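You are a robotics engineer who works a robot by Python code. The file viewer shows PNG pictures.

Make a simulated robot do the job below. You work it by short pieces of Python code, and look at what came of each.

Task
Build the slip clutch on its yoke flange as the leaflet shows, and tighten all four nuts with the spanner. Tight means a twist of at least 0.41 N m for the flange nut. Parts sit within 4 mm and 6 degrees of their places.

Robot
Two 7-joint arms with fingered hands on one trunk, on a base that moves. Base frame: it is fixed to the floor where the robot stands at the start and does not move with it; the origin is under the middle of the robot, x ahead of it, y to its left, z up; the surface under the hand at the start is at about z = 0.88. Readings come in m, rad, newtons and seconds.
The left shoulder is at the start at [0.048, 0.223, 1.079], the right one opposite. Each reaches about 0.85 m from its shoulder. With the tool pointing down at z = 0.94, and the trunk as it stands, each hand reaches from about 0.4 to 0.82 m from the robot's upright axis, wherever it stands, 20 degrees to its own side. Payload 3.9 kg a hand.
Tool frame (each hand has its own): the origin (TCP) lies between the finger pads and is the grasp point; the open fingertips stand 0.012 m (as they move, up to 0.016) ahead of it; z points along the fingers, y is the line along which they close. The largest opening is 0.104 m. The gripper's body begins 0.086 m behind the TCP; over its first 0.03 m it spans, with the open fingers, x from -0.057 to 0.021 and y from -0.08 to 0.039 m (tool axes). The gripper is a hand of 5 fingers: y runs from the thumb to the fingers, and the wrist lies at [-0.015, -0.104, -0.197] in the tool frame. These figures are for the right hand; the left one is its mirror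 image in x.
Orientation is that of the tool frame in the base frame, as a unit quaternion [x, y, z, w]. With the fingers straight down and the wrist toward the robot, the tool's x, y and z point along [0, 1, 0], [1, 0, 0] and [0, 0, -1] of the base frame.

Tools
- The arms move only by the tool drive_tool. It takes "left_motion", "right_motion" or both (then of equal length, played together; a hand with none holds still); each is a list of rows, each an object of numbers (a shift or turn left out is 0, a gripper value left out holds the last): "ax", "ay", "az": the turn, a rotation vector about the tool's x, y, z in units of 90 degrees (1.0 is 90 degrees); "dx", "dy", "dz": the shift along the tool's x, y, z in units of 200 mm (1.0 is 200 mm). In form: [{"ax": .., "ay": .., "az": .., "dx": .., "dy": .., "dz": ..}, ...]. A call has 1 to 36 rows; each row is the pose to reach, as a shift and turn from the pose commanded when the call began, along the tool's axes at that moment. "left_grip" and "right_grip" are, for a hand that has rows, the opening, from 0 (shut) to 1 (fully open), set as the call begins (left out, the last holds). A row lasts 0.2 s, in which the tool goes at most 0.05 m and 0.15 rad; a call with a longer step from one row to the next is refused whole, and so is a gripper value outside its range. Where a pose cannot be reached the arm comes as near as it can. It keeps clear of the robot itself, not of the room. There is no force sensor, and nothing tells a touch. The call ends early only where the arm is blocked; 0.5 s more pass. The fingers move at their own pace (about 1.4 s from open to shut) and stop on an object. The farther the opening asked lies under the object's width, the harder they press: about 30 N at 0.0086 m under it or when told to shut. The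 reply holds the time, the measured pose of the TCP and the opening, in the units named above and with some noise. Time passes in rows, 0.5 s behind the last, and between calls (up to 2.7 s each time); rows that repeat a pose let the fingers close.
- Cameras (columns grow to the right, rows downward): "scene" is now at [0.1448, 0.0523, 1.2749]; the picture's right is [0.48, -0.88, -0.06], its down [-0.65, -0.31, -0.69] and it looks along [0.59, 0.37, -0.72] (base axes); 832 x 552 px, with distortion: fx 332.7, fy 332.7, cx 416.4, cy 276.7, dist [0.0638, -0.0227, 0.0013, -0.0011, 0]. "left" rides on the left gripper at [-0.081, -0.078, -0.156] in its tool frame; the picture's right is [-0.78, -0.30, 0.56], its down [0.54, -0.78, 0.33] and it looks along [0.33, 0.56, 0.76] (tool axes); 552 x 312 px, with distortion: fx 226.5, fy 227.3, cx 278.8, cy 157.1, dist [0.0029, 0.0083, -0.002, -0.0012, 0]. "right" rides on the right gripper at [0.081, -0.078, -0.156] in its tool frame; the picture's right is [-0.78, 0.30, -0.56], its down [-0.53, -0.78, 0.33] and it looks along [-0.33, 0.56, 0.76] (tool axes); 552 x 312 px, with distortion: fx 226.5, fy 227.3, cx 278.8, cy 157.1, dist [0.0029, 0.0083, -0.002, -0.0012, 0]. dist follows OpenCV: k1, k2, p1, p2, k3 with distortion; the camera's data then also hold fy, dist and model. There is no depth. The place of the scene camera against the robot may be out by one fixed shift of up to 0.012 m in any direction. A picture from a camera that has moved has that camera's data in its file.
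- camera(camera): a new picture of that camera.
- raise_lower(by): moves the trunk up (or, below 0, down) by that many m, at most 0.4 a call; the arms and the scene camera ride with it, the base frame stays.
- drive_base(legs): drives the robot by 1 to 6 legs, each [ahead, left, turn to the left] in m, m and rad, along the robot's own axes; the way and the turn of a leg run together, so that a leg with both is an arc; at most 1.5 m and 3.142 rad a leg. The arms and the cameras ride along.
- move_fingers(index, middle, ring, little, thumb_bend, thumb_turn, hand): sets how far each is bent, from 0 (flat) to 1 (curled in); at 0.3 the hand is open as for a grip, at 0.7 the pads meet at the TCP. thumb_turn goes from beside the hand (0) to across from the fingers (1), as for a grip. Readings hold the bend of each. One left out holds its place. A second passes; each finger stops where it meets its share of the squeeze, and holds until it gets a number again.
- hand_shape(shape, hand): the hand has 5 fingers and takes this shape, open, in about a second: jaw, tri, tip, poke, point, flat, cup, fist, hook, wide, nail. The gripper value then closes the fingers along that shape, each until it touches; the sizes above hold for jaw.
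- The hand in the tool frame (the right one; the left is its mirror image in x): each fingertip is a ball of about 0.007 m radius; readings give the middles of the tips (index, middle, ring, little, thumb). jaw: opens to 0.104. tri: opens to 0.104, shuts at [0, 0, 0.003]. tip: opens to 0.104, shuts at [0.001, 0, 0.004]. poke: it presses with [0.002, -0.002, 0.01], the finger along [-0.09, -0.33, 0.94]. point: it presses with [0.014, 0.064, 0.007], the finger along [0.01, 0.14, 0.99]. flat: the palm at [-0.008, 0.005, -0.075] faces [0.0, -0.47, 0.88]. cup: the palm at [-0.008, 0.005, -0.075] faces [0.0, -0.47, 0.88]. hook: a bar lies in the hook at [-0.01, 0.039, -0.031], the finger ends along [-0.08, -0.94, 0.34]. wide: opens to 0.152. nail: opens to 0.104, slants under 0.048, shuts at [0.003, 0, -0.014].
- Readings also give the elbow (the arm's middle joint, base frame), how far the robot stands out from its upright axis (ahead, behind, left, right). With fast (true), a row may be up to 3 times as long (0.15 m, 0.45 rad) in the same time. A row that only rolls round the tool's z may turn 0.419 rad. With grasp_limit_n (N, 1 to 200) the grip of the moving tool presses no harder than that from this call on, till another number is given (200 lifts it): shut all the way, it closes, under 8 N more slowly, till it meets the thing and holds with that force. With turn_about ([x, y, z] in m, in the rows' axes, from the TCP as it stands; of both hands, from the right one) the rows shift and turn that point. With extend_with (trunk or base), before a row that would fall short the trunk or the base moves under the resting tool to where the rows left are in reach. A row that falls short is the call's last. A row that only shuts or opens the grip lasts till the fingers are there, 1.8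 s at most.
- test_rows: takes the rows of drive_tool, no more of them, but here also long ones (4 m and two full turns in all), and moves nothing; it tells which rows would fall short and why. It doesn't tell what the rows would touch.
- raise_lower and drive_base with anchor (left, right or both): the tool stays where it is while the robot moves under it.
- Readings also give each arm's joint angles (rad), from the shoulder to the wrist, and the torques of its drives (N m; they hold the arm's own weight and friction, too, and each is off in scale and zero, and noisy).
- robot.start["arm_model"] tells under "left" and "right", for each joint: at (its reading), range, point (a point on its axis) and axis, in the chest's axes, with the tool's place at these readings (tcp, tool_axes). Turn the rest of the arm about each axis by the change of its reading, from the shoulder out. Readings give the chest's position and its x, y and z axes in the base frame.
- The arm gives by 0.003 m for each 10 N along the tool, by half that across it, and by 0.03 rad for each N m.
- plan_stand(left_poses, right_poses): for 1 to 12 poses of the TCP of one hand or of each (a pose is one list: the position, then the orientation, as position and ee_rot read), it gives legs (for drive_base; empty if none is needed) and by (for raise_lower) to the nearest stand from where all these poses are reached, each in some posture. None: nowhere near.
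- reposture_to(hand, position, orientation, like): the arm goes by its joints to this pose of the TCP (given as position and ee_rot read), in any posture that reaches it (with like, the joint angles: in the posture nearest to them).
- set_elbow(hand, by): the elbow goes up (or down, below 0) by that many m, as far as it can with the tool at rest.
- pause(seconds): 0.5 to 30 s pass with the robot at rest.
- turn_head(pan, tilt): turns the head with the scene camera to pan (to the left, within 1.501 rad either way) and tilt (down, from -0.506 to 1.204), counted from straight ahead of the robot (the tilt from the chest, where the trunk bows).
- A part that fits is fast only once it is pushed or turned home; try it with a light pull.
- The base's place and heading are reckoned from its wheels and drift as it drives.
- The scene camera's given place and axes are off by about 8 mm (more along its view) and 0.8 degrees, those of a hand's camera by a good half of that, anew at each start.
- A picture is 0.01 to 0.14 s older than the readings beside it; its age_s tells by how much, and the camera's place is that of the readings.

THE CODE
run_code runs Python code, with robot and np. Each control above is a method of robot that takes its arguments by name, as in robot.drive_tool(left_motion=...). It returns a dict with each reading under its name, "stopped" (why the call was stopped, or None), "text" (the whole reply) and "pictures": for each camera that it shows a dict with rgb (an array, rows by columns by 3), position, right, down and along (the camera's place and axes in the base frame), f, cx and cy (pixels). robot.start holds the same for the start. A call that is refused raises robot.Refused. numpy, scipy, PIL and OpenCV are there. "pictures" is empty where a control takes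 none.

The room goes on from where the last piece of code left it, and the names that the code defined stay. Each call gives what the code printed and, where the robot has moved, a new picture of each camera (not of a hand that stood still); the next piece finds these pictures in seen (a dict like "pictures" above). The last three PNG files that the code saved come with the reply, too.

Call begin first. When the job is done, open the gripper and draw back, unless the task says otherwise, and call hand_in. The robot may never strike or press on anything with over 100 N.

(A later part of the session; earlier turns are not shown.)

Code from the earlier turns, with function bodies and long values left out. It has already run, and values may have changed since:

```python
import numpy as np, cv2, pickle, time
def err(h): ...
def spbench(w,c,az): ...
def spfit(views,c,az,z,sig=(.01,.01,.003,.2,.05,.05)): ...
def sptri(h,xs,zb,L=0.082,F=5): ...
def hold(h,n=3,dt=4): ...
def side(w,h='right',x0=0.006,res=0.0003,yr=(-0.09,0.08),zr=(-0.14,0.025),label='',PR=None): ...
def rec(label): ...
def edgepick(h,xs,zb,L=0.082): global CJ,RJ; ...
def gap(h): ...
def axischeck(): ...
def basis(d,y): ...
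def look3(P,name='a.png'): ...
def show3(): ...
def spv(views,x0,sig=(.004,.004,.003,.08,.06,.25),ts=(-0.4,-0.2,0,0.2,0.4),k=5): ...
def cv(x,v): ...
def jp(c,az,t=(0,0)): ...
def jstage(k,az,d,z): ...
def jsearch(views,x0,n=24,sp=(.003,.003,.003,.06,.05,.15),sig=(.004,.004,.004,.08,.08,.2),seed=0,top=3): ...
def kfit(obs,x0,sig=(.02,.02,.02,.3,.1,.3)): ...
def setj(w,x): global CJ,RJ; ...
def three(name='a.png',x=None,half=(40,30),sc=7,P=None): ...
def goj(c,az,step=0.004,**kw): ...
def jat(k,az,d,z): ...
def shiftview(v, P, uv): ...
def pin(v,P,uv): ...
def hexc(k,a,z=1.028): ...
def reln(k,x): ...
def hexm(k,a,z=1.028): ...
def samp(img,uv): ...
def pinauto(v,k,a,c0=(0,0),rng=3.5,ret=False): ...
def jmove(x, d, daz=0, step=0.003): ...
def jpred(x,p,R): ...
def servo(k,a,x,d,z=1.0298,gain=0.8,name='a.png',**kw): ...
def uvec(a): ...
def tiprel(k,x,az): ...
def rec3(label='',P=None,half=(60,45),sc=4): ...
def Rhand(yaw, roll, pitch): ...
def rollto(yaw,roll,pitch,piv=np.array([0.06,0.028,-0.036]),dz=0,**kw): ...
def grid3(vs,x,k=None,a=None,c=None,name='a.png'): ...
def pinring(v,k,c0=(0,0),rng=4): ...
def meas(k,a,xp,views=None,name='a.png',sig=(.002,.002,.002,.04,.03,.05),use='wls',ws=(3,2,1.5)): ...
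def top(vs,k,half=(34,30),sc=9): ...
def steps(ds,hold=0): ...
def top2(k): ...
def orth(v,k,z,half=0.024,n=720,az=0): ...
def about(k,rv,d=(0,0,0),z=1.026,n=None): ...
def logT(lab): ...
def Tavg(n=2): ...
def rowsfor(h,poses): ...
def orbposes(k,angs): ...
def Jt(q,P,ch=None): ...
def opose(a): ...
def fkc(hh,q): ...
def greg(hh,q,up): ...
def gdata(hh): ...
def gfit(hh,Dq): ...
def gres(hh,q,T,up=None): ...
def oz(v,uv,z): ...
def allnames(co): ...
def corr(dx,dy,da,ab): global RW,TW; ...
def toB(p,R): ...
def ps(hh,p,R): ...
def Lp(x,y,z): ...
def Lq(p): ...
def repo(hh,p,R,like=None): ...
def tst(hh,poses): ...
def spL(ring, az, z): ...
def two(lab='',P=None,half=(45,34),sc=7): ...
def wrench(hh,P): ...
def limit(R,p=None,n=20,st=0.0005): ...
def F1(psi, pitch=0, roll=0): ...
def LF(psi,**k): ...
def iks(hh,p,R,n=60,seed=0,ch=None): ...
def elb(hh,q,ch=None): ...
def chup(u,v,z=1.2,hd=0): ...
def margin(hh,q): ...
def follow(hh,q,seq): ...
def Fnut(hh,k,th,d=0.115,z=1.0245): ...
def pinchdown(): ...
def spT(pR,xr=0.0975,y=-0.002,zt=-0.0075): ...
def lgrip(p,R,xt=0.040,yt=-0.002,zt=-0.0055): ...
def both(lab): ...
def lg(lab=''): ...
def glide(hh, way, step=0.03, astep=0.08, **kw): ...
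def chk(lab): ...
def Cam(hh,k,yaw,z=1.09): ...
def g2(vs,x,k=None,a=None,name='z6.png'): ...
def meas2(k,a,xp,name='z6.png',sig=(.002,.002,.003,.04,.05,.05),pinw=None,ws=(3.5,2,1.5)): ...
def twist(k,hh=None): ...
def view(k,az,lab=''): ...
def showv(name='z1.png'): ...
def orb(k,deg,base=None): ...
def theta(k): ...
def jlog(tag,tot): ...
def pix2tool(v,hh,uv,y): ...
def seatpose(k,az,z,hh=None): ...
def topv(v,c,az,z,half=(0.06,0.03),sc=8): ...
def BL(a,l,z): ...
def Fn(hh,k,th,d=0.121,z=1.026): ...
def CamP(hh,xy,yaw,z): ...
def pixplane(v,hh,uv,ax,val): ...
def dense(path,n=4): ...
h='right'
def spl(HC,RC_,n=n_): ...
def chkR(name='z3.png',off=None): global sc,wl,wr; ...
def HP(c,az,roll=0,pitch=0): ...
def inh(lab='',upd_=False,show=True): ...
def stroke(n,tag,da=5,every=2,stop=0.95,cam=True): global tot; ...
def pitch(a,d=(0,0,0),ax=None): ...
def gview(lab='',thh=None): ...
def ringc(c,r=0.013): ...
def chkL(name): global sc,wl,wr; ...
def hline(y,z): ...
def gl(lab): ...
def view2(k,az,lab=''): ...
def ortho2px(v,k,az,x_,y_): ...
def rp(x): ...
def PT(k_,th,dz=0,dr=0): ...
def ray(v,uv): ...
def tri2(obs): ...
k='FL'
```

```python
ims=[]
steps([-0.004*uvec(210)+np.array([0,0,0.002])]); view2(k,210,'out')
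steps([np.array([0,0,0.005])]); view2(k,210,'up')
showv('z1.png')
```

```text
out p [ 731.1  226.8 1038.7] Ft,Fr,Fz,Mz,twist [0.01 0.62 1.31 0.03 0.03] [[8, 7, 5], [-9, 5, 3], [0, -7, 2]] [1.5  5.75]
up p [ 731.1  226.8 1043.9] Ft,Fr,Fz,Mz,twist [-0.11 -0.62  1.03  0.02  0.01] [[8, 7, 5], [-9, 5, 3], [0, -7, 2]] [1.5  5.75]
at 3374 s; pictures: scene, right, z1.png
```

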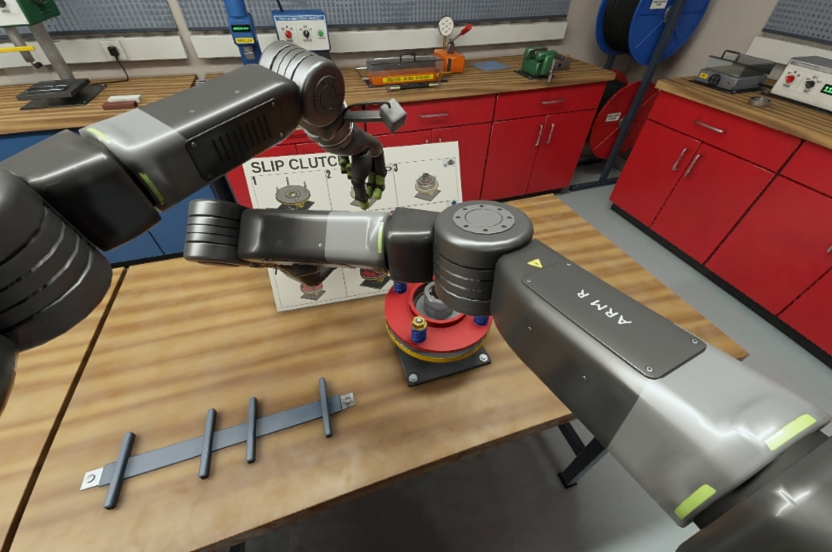

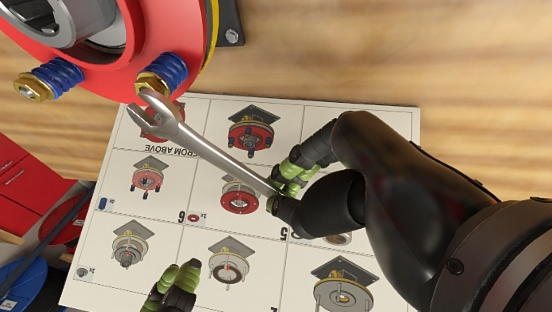

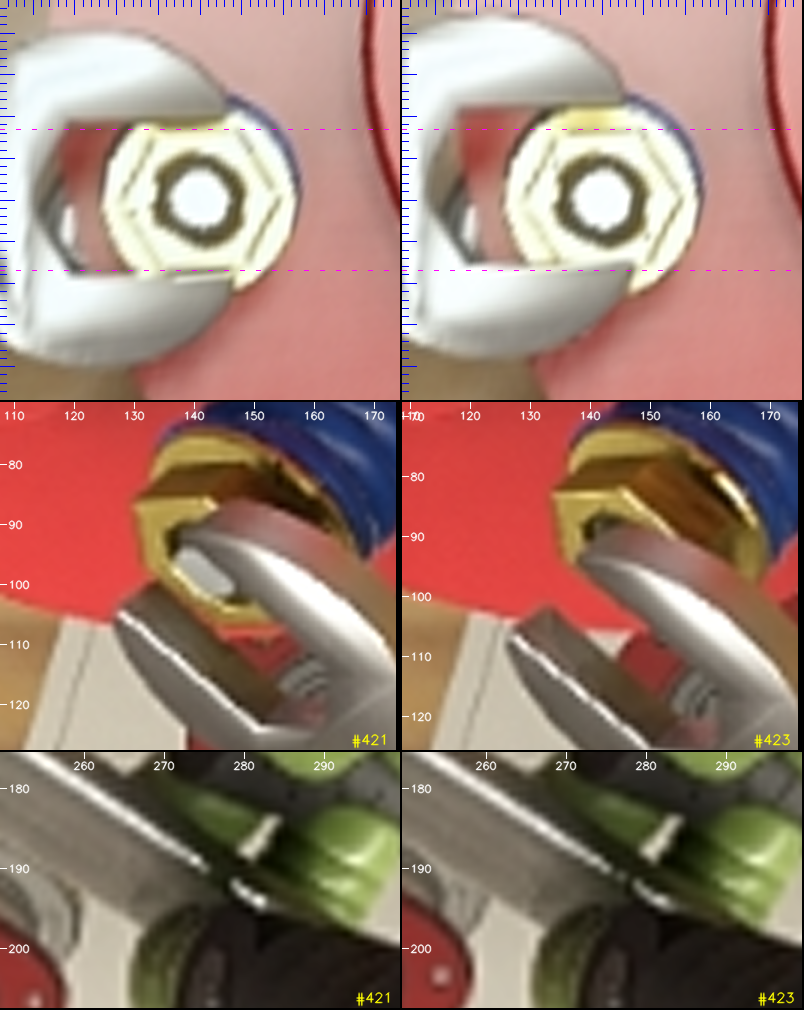

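```python
steps([np.array([0,0,0.008])])
way=[PT('FL',t,dz=0.023,dr=0.006) for t in np.linspace(52,106,7)]
r=glide(h,way,step=0.02,astep=0.06); print(r['stopped'],err(h))
ims=[]; view2('FL',270,'hi')
steps([np.array([0,0,-0.005])]); view2('FL',270,'-5'); showv('z1.png')
```

```text
None (array([-0.8327, -1.6988, -0.0167]), array([0.1057, 0.0424, 0.0398]))
hi p [ 611.1  251.6 1052.2] Ft,Fr,Fz,Mz,twist [0.74 0.31 0.33 0.02 0.11] [[9, 5, 5], [-9, 5, 3], [0, -10, 3]] [1.   4.75]
-5 p [ 610.7  252.2 1047.8] Ft,Fr,Fz,Mz,twist [-0.21 -0.04  1.19  0.07  0.04] [[9, 5, 5], [-9, 5, 3], [0, -10, 3]] [1.   4.75]
at 3382 s; pictures: scene, right, z1.png
```

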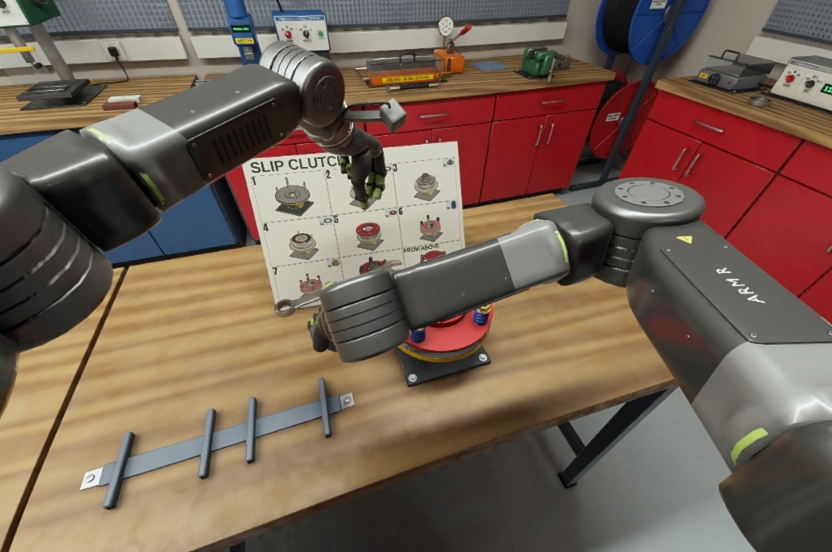

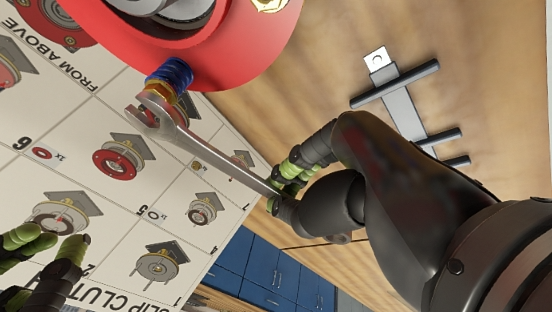

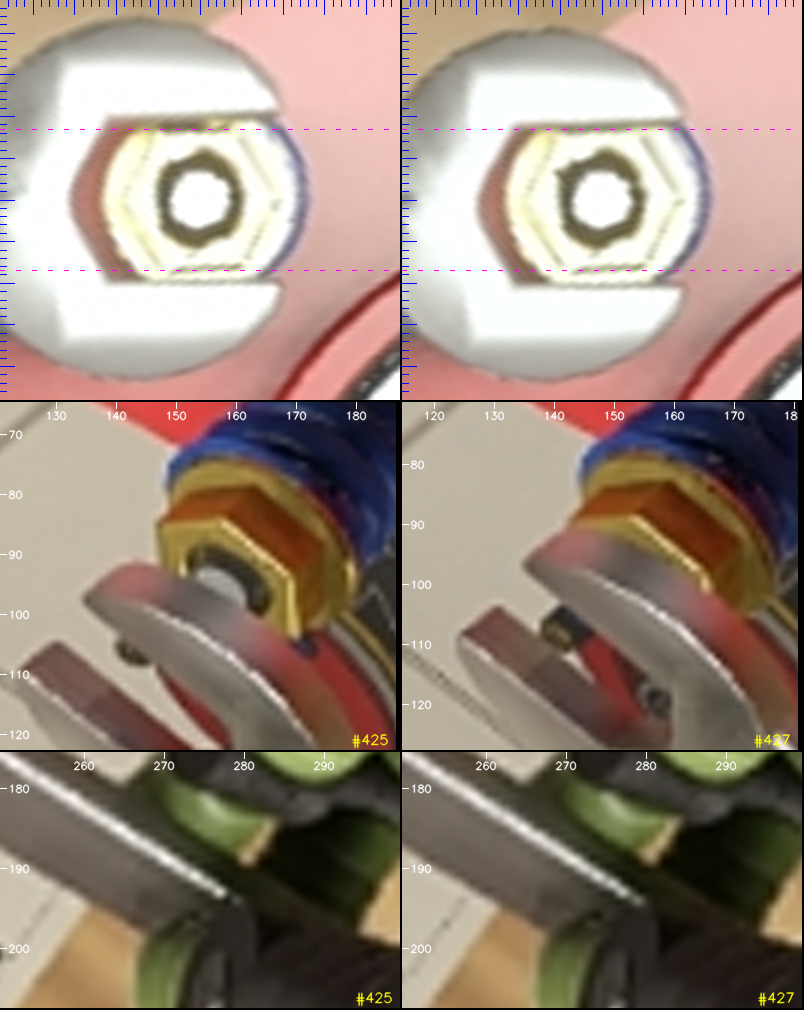

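```python
ims=[]; ex=uvec(270); ey=uvec(0)
steps([np.array([0,0,-0.005])+0.0005*ey]); view2('FL',270,'-10')
steps([np.array([0,0,-0.003])]); view2('FL',270,'-13'); showv('z1.png'); print(err(h))
```

```text
-10 p [ 611.8  252.1 1041.6] Ft,Fr,Fz,Mz,twist [-0.3   0.33  1.31  0.02 -0.02] [[9, 5, 5], [-9, 5, 3], [0, -10, 3]] [1.   4.75]
-13 p [ 613.1  251.7 1038.4] Ft,Fr,Fz,Mz,twist [-0.7  -0.49  0.92  0.02 -0.06] [[9, 5, 5], [-9, 5, 3], [0, -10, 3]] [1.   4.75]
(array([ 0.6858, -1.5393, -0.8167]), array([0.1057, 0.0424, 0.0398]))
at 3385 s; pictures: scene, right, z1.png
```

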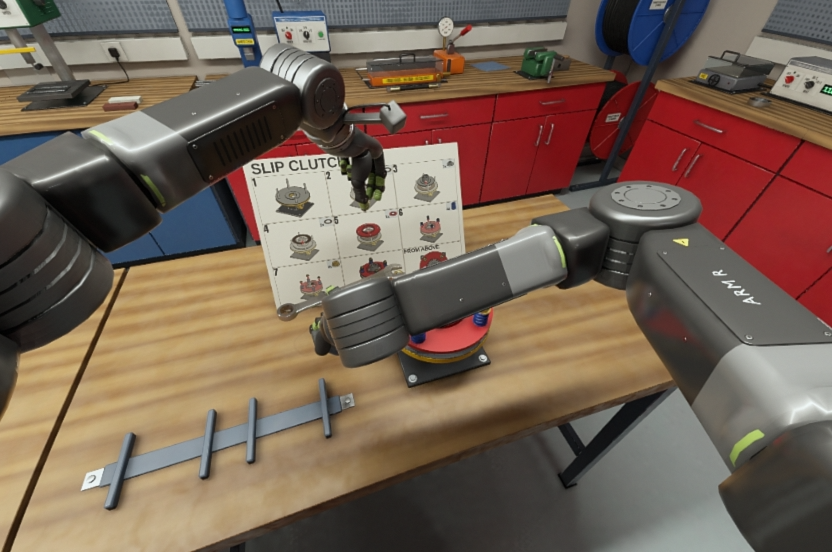

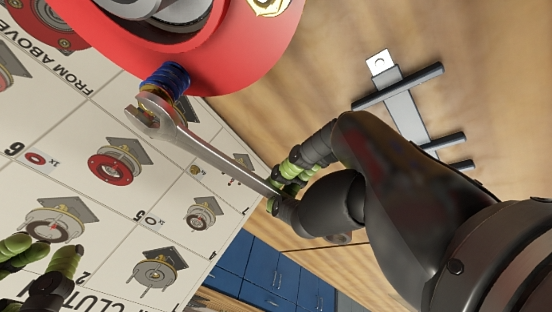

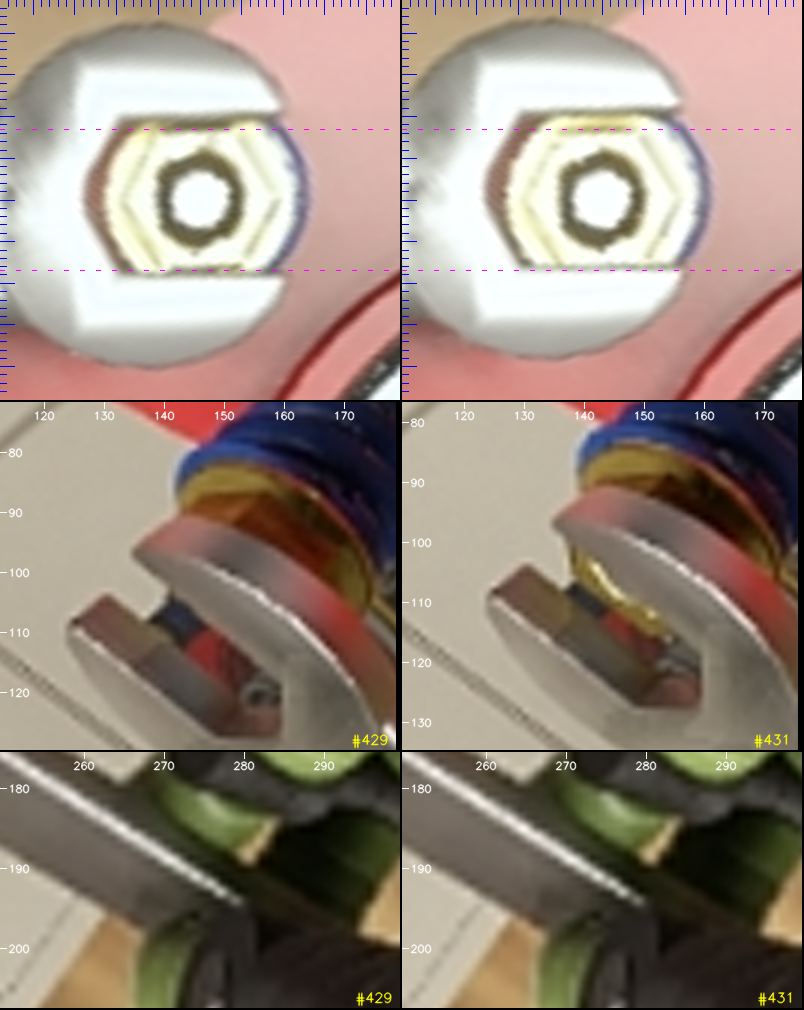

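```python
ims=[]
steps([-0.001*ey]); view2('FL',270,'y')
steps([np.array([0,0,-0.003])]); view2('FL',270,'-16'); showv('z1.png'); print(err(h))
```

```text
y p [ 611.3  253.3 1038. ] Ft,Fr,Fz,Mz,twist [-1.1  -0.52  1.64  0.04 -0.1 ] [[9, 5, 5], [-9, 5, 3], [0, -10, 3]] [1.   4.75]
-16 p [ 611.9  250.2 1036.1] Ft,Fr,Fz,Mz,twist [-0.35 -0.23  0.88  0.04 -0.  ] [[9, 5, 5], [-9, 5, 3], [0, -10, 3]] [1.   4.75]
(array([ 0.5246, -3.0826, -0.1167]), array([ 0.0982,  0.1583, -0.0715]))
at 3386 s; pictures: scene, z1.png
```

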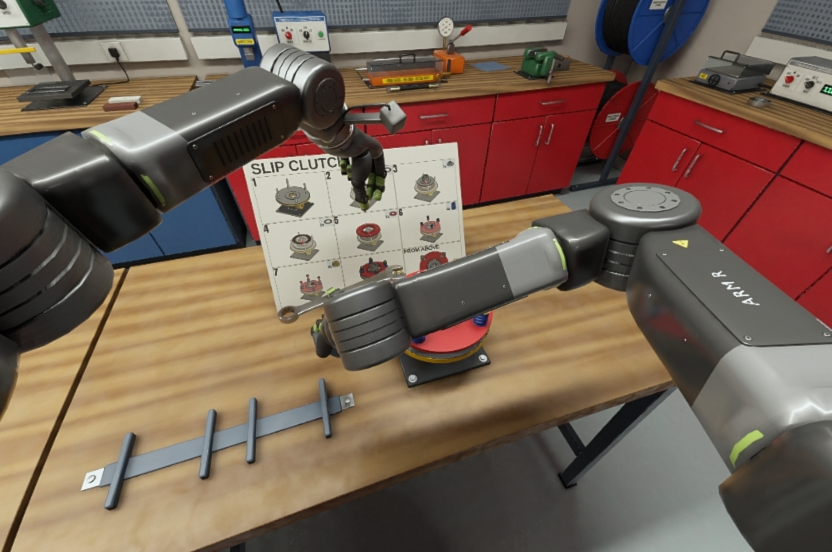

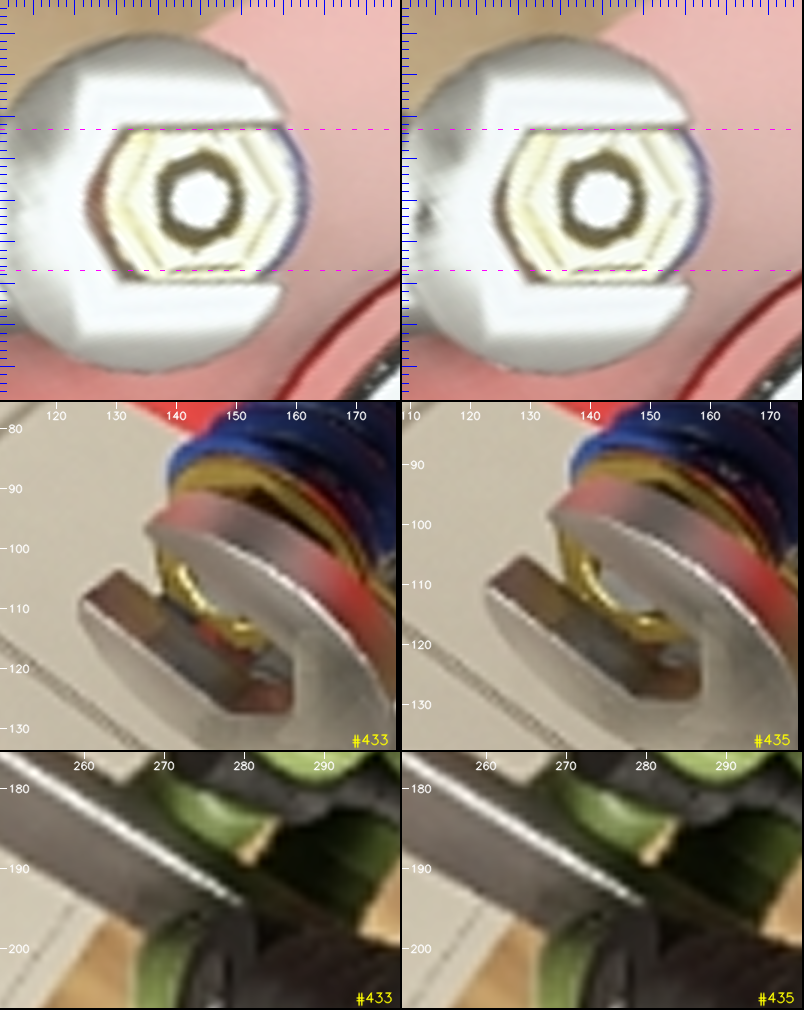

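```python
ims=[]
steps([0.0007*ey-0.0005*ex]); view2('FL',270,'y')
about(k,[0,0,-0.6],d=(0,0,-0.003)); view2('FL',270,'-19'); showv('z1.png'); print(err(h))
```

```text
y p [ 612.1  250.5 1036.6] Ft,Fr,Fz,Mz,twist [0.73 0.17 0.51 0.08 0.17] [[9, 5, 5], [-9, 5, 3], [0, -10, 3]] [1.   4.75]
-19 p [ 613.4  251.3 1034.4] Ft,Fr,Fz,Mz,twist [0.69 0.75 0.11 0.07 0.15] [[9, 5, 5], [-9, 6, 3], [0, -10, 3]] [1.   4.75]
(array([ 0.0133, -2.8802,  1.1833]), array([ 0.1108,  0.0933, -0.0164]))
at 3387 s; pictures: scene, z1.png
```

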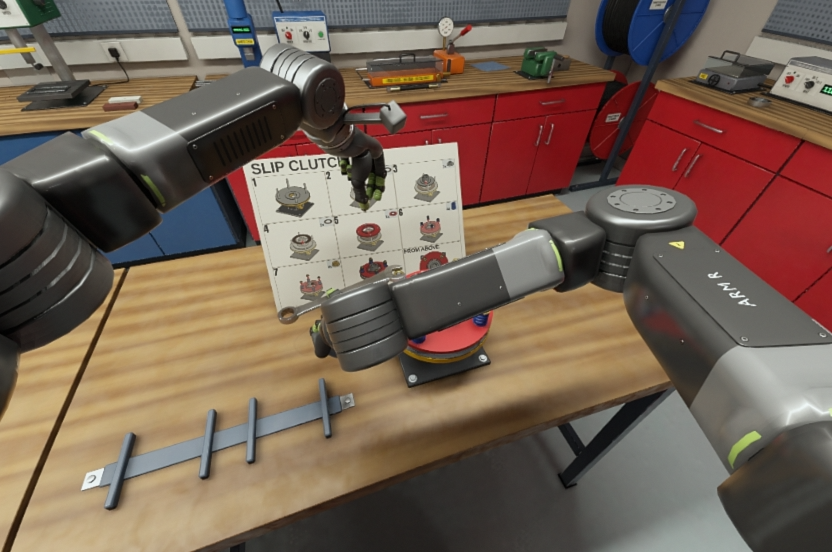

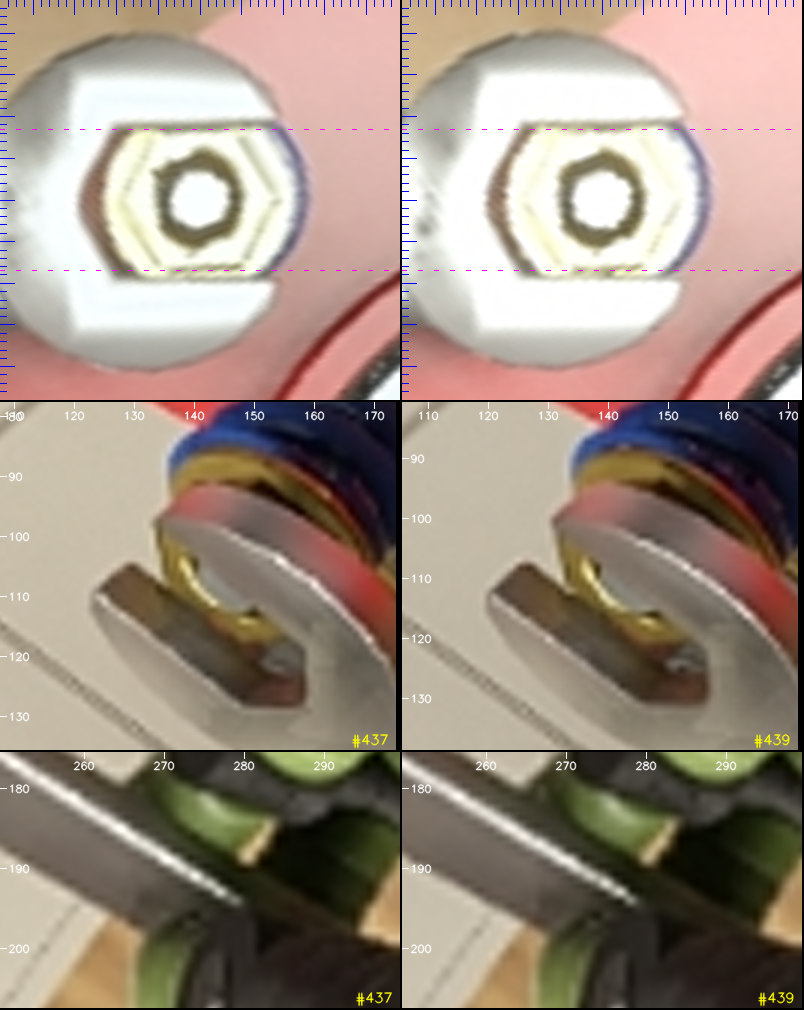

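```python
ims=[]
steps([0.0008*ey-0.001*ex]); view2('FL',270,'y')
steps([np.array([0,0,-0.002])]); view2('FL',270,'-21'); showv('z1.png'); print(err(h))
```

```text
y p [ 614.2  253.6 1032.3] Ft,Fr,Fz,Mz,twist [-0.04  0.12  1.13  0.04  0.04] [[9, 5, 5], [-9, 6, 3], [0, -10, 3]] [1.   4.75]
-21 p [ 613.4  253.6 1030.6] Ft,Fr,Fz,Mz,twist [-0.76 -0.5   1.46  0.04 -0.05] [[9, 5, 5], [-9, 6, 3], [0, -10, 3]] [1.   4.75]
(array([-0.7417, -1.5037, -0.6167]), array([-0.0011,  0.2098, -0.0079]))
at 3389 s; pictures: scene, z1.png
```

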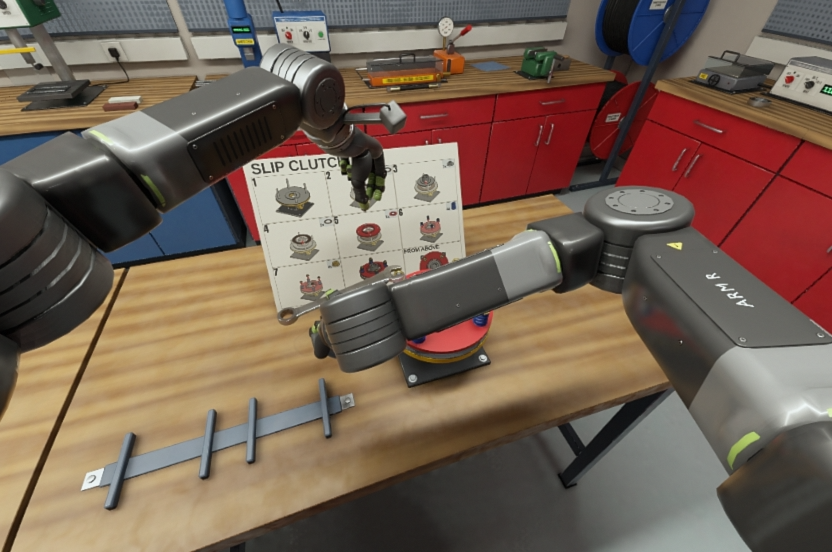

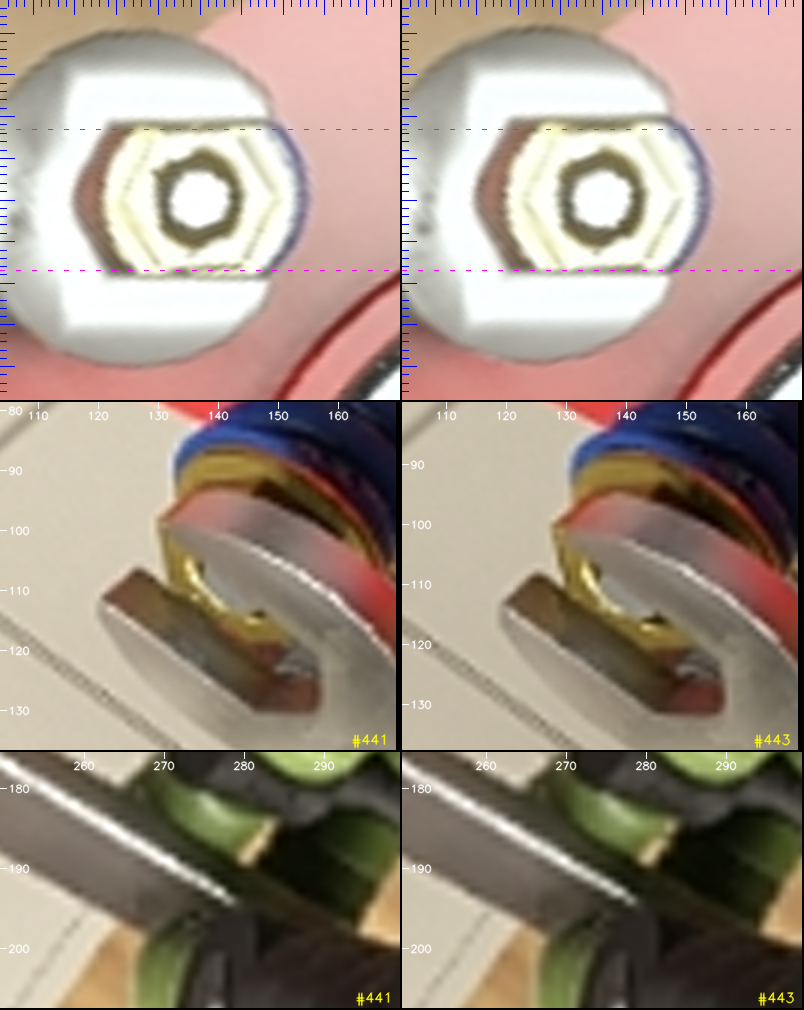

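```python
ims=[]
about(k,[0,0,1.0],d=-0.0004*ey+0.0008*ex); view2('FL',270,'a')
about(k,[0,0,-1.0],d=(0,0,-0.001)); view2('FL',270,'b'); showv('z1.png'); print(err(h))
```

```text
a p [ 611.6  252.7 1030.4] Ft,Fr,Fz,Mz,twist [0.17 0.06 0.5  0.02 0.04] [[9, 5, 5], [-9, 6, 3], [0, -10, 3]] [1.   4.75]
b p [ 612.9  251.8 1028.9] Ft,Fr,Fz,Mz,twist [0.4  0.01 0.5  0.14 0.18] [[9, 5, 5], [-9, 6, 3], [0, -10, 3]] [1.   4.75]
(array([-0.8421, -2.5398, -1.3167]), array([ 0.0013, -0.1345,  0.1052]))
at 3390 s; pictures: scene, z1.png
```

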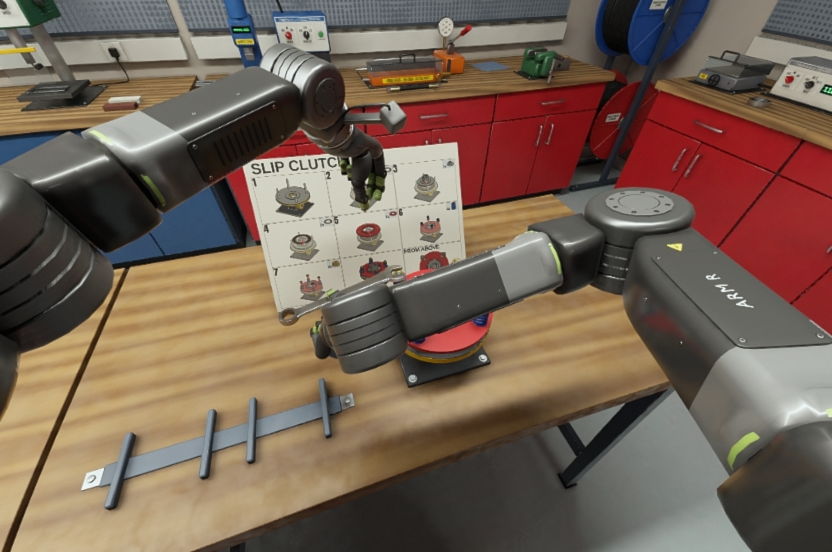

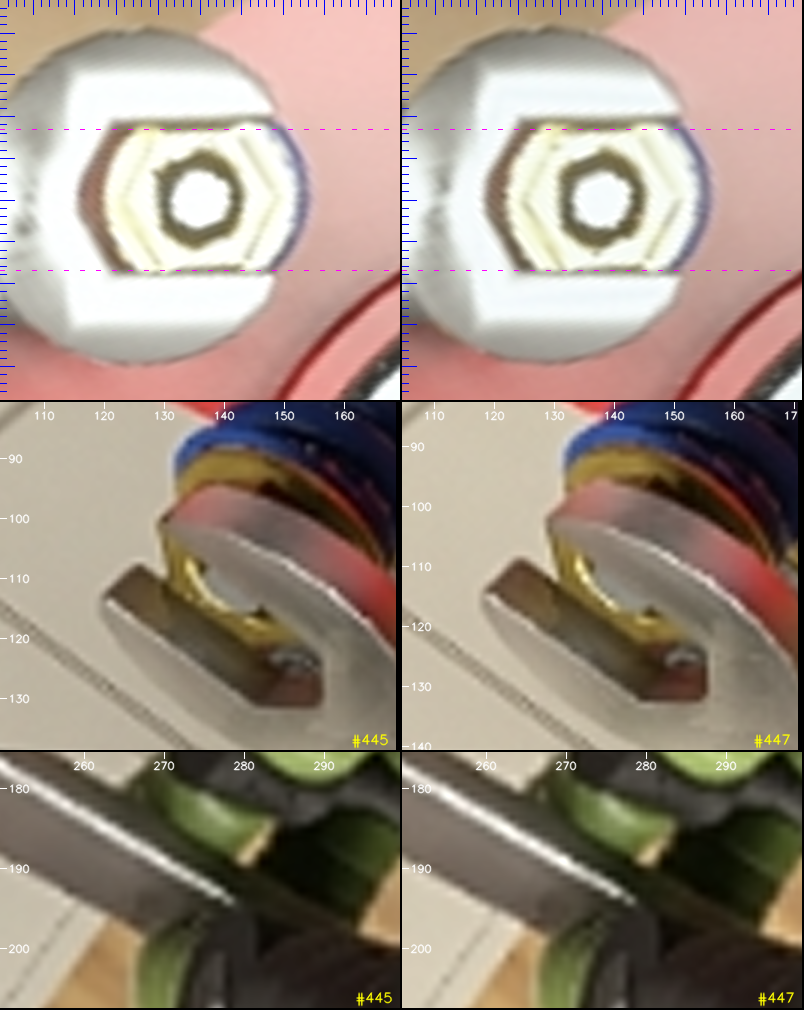

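```python
ims=[]
steps([-0.0004*ey+0.0005*ex]); view2('FL',270,'a')
steps([np.array([0,0,-0.002])]); view2('FL',270,'b'); showv('z1.png'); print(err(h))
```

```text
a p [ 612.7  251.8 1028.9] Ft,Fr,Fz,Mz,twist [-0.33  0.44  0.62  0.07  0.03] [[9, 5, 5], [-9, 6, 3], [0, -10, 3]] [1.   4.75]
b p [ 612.2  251.7 1028.5] Ft,Fr,Fz,Mz,twist [0.95 0.41 0.03 0.07 0.19] [[9, 5, 5], [-9, 6, 3], [0, -10, 3]] [1.  4.5]
(array([-1.1009, -2.1662,  0.2833]), array([ 0.0013, -0.1345,  0.1052]))
at 3391 s; pictures: scene, z1.png
```

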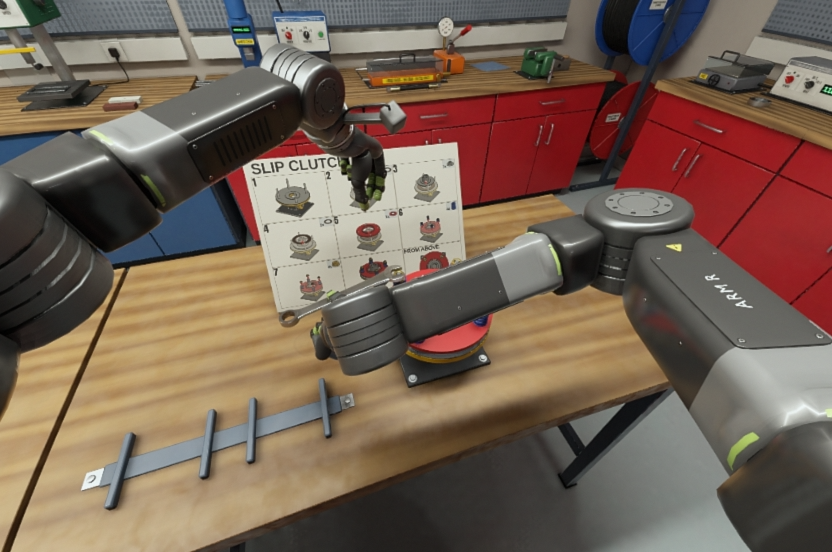

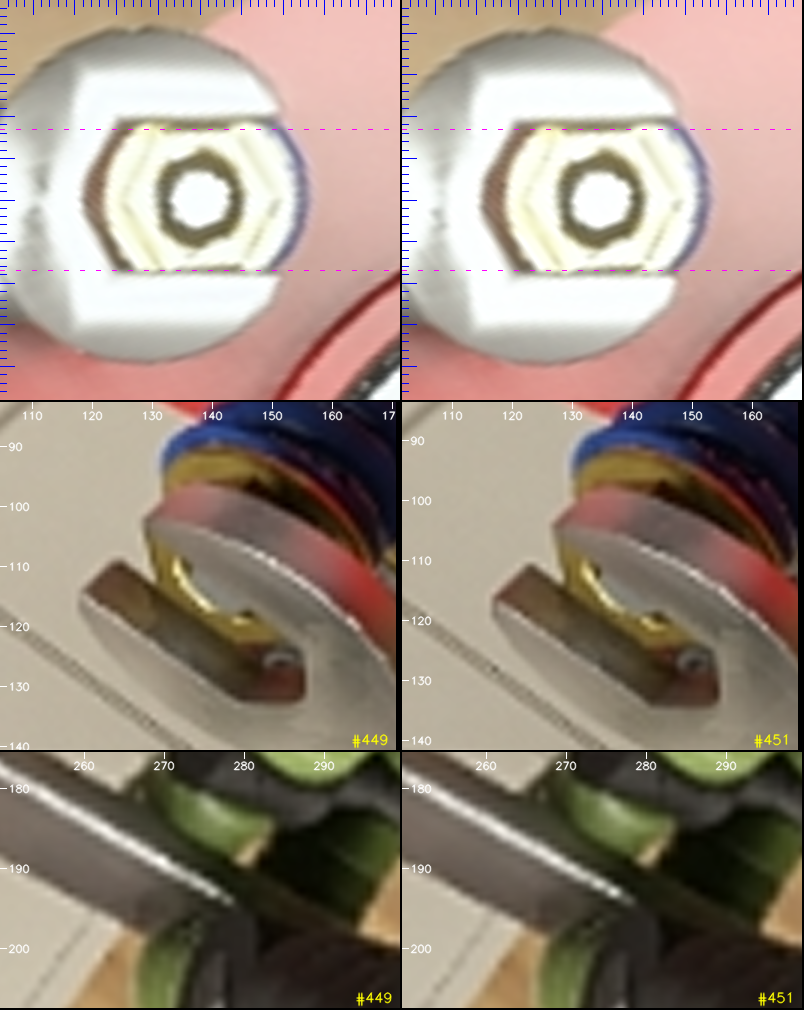

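```python
ims=[]
steps([-0.0008*ey]); view2('FL',270,'a')
about(k,[0,0,1.2]); view2('FL',270,'b'); showv('z1.png'); print(err(h))
```

```text
a p [ 611.8  252.  1028. ] Ft,Fr,Fz,Mz,twist [-0.35 -0.31  0.48  0.06  0.02] [[9, 5, 5], [-9, 6, 3], [0, -10, 3]] [1.   4.75]
b p [ 609.   252.2 1028. ] Ft,Fr,Fz,Mz,twist [ 0.45  0.17  0.24 -0.01  0.05] [[10, 5, 5], [-8, 6, 3], [0, -10, 3]] [1.   4.75]
(array([-1.0974, -0.9327, -0.2167]), array([ 0.1952, -0.0157, -0.1635]))
at 3392 s; pictures: scene, right, z1.png
```

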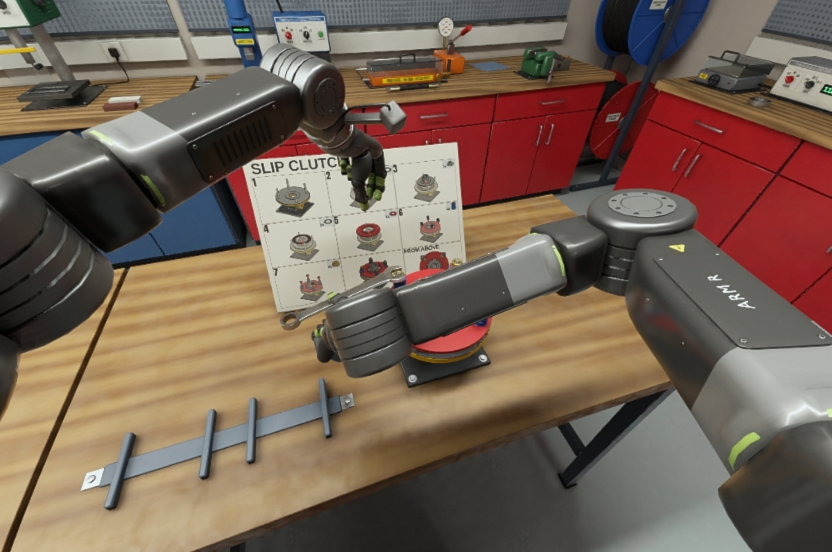

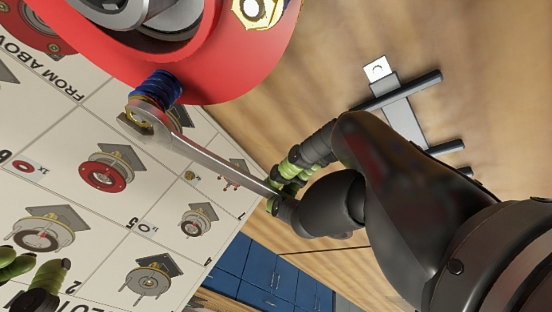

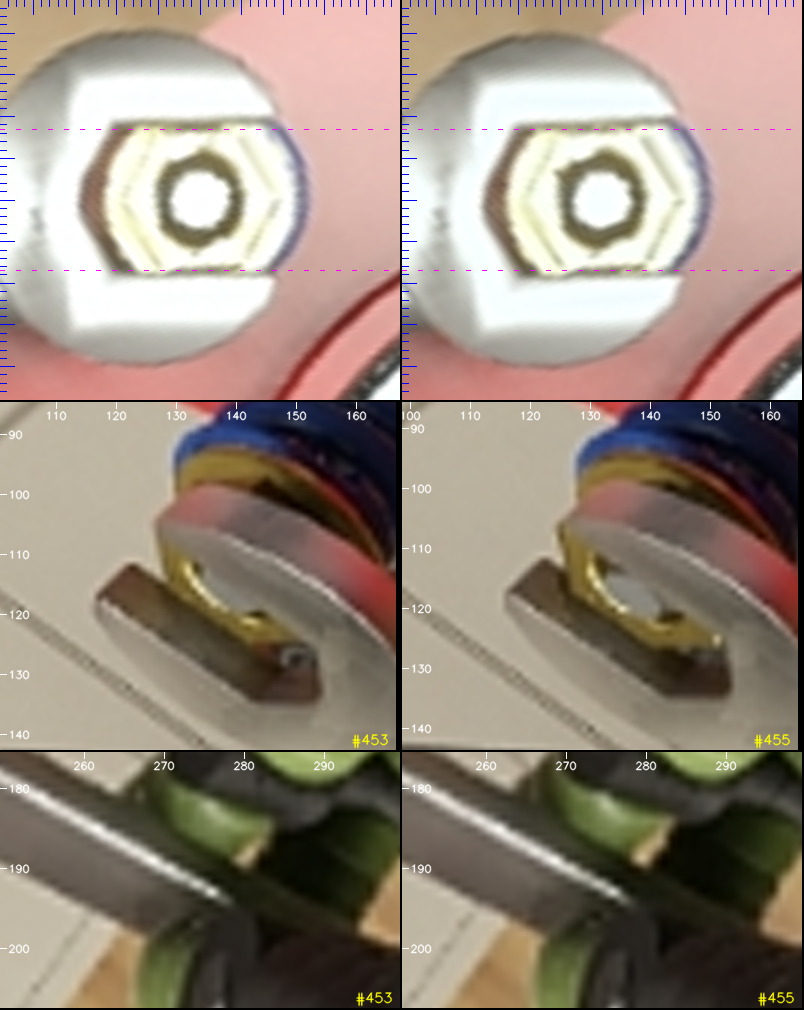

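```python
ims=[]
about(k,[0,0,-0.8],d=0.002*ex+np.array([0,0,-0.002])); view2('FL',270,'a')
about(k,[0,0,0.8],d=0.002*ex+np.array([0,0,-0.0015])); view2('FL',270,'b'); showv('z1.png'); print(err(h))
```

```text
a p [ 611.2  253.5 1026.3] Ft,Fr,Fz,Mz,twist [ 0.75 -3.3   0.86  0.02  0.12] [[11, 5, 4], [-11, 7, 2], [0, -10, 3]] [0.75 4.25]
b p [ 610.   248.6 1024. ] Ft,Fr,Fz,Mz,twist [-1.15 -2.79  2.02  0.02 -0.12] [[11, 5, 4], [-11, 7, 2], [-1, -9, 4]] [1.75 5.5 ]
(array([-0.0663, -0.5548, -0.7167]), array([-0.031 ,  0.2147, -0.1467]))
at 3394 s; pictures: scene, right, z1.png
```

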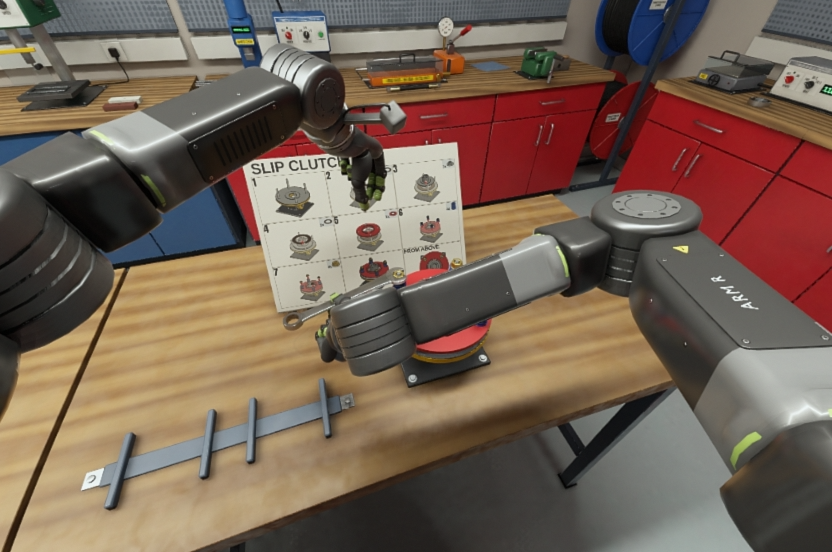

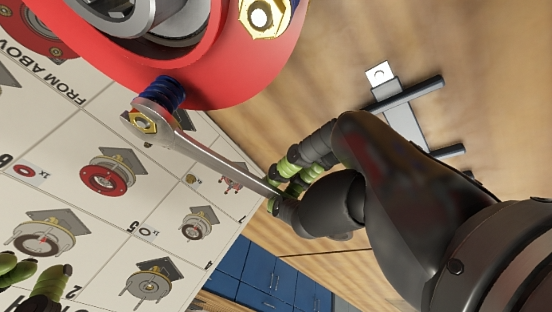

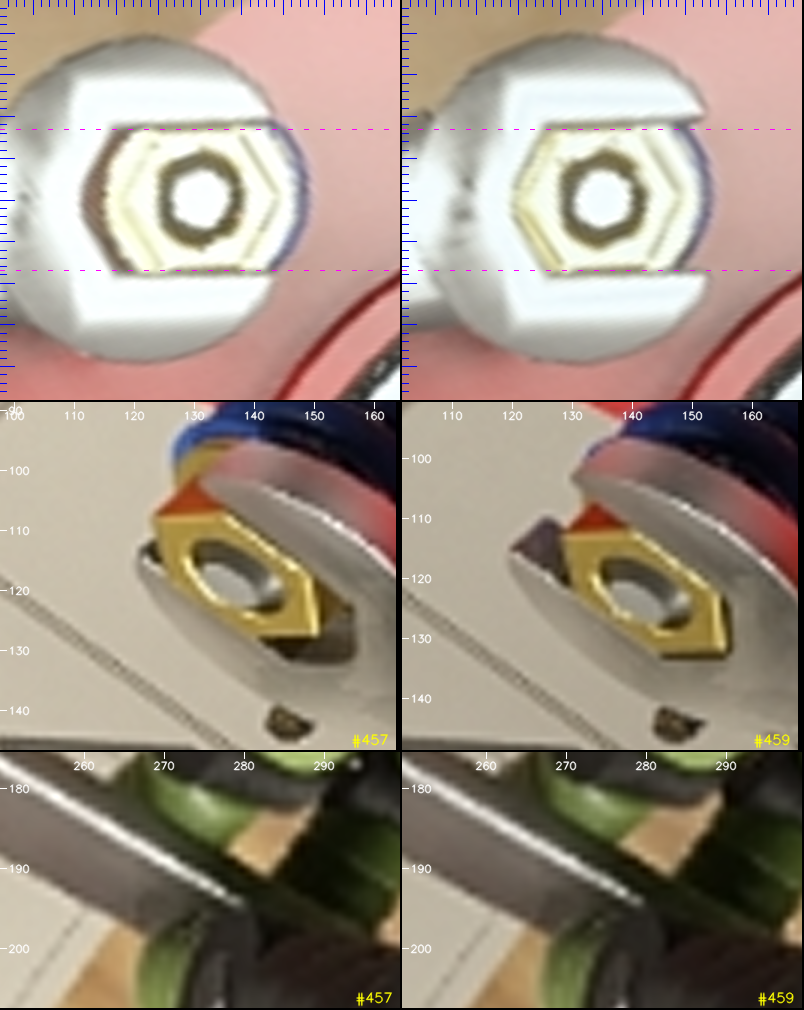

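```python
ims=[]; az0=271; tot=0
stroke(5,'FL2',da=5,every=2,stop=1.15); showv('z1.png'); print(err(h))
```

```text
5 th 103.5 g [ 0.57  0.1   0.82 -1.17 -0.57 -0.02  0.07] [3.75 0.01 0.31 0.1  0.54] err [-1.8 -2.4 -1.4]
10 th 98.5 g [ 1.47  0.42  1.05 -1.01 -0.64 -0.46 -0.04] [4.7  1.36 0.51 0.01 0.57] err [-2.2 -1.2 -0.4]
    p [ 628.4  252.4 1024.3] Ft,Fr,Fz,Mz,twist [4.7  1.36 0.51 0.01 0.57] [[9, 5, 5], [-11, 7, 2], [-1, -8, 2]] [1.5  5.25]
15 th 93.2 g [ 0.94 -0.53  0.79 -0.85 -0.75 -0.55 -0.07] [4.67 2.46 0.13 0.05 0.61] err [-1.5 -1.4 -1.3]
20 th 89.1 g [ 0.95  0.84  0.55 -1.2  -0.78 -0.12  0.02] [4.63 0.49 0.33 0.06 0.6 ] err [-3.6 -1.2 -1.7]
    p [ 647.9  252.8 1023. ] Ft,Fr,Fz,Mz,twist [4.63 0.49 0.33 0.06 0.6 ] [[9, 5, 4], [-8, 6, 2], [-2, -8, 3]] [0.25 5.75]
25 th 83.6 g [ 0.95  0.38  0.71 -1.35 -0.8  -0.23 -0.  ] [4.93 1.38 0.36 0.09 0.67] err [-2.7 -1.7 -1.8]
    p [ 659.1  251.3 1022.9] Ft,Fr,Fz,Mz,twist [4.93 1.38 0.36 0.09 0.67] [[9, 5, 5], [-9, 6, 3], [0, -8, 1]] [0.25 5.5 ]
(array([-2.7103, -1.7129, -1.8167]), array([0.1353, 0.0911, 0.0156]))
at 3400 s; pictures: scene, right, z1.png
```

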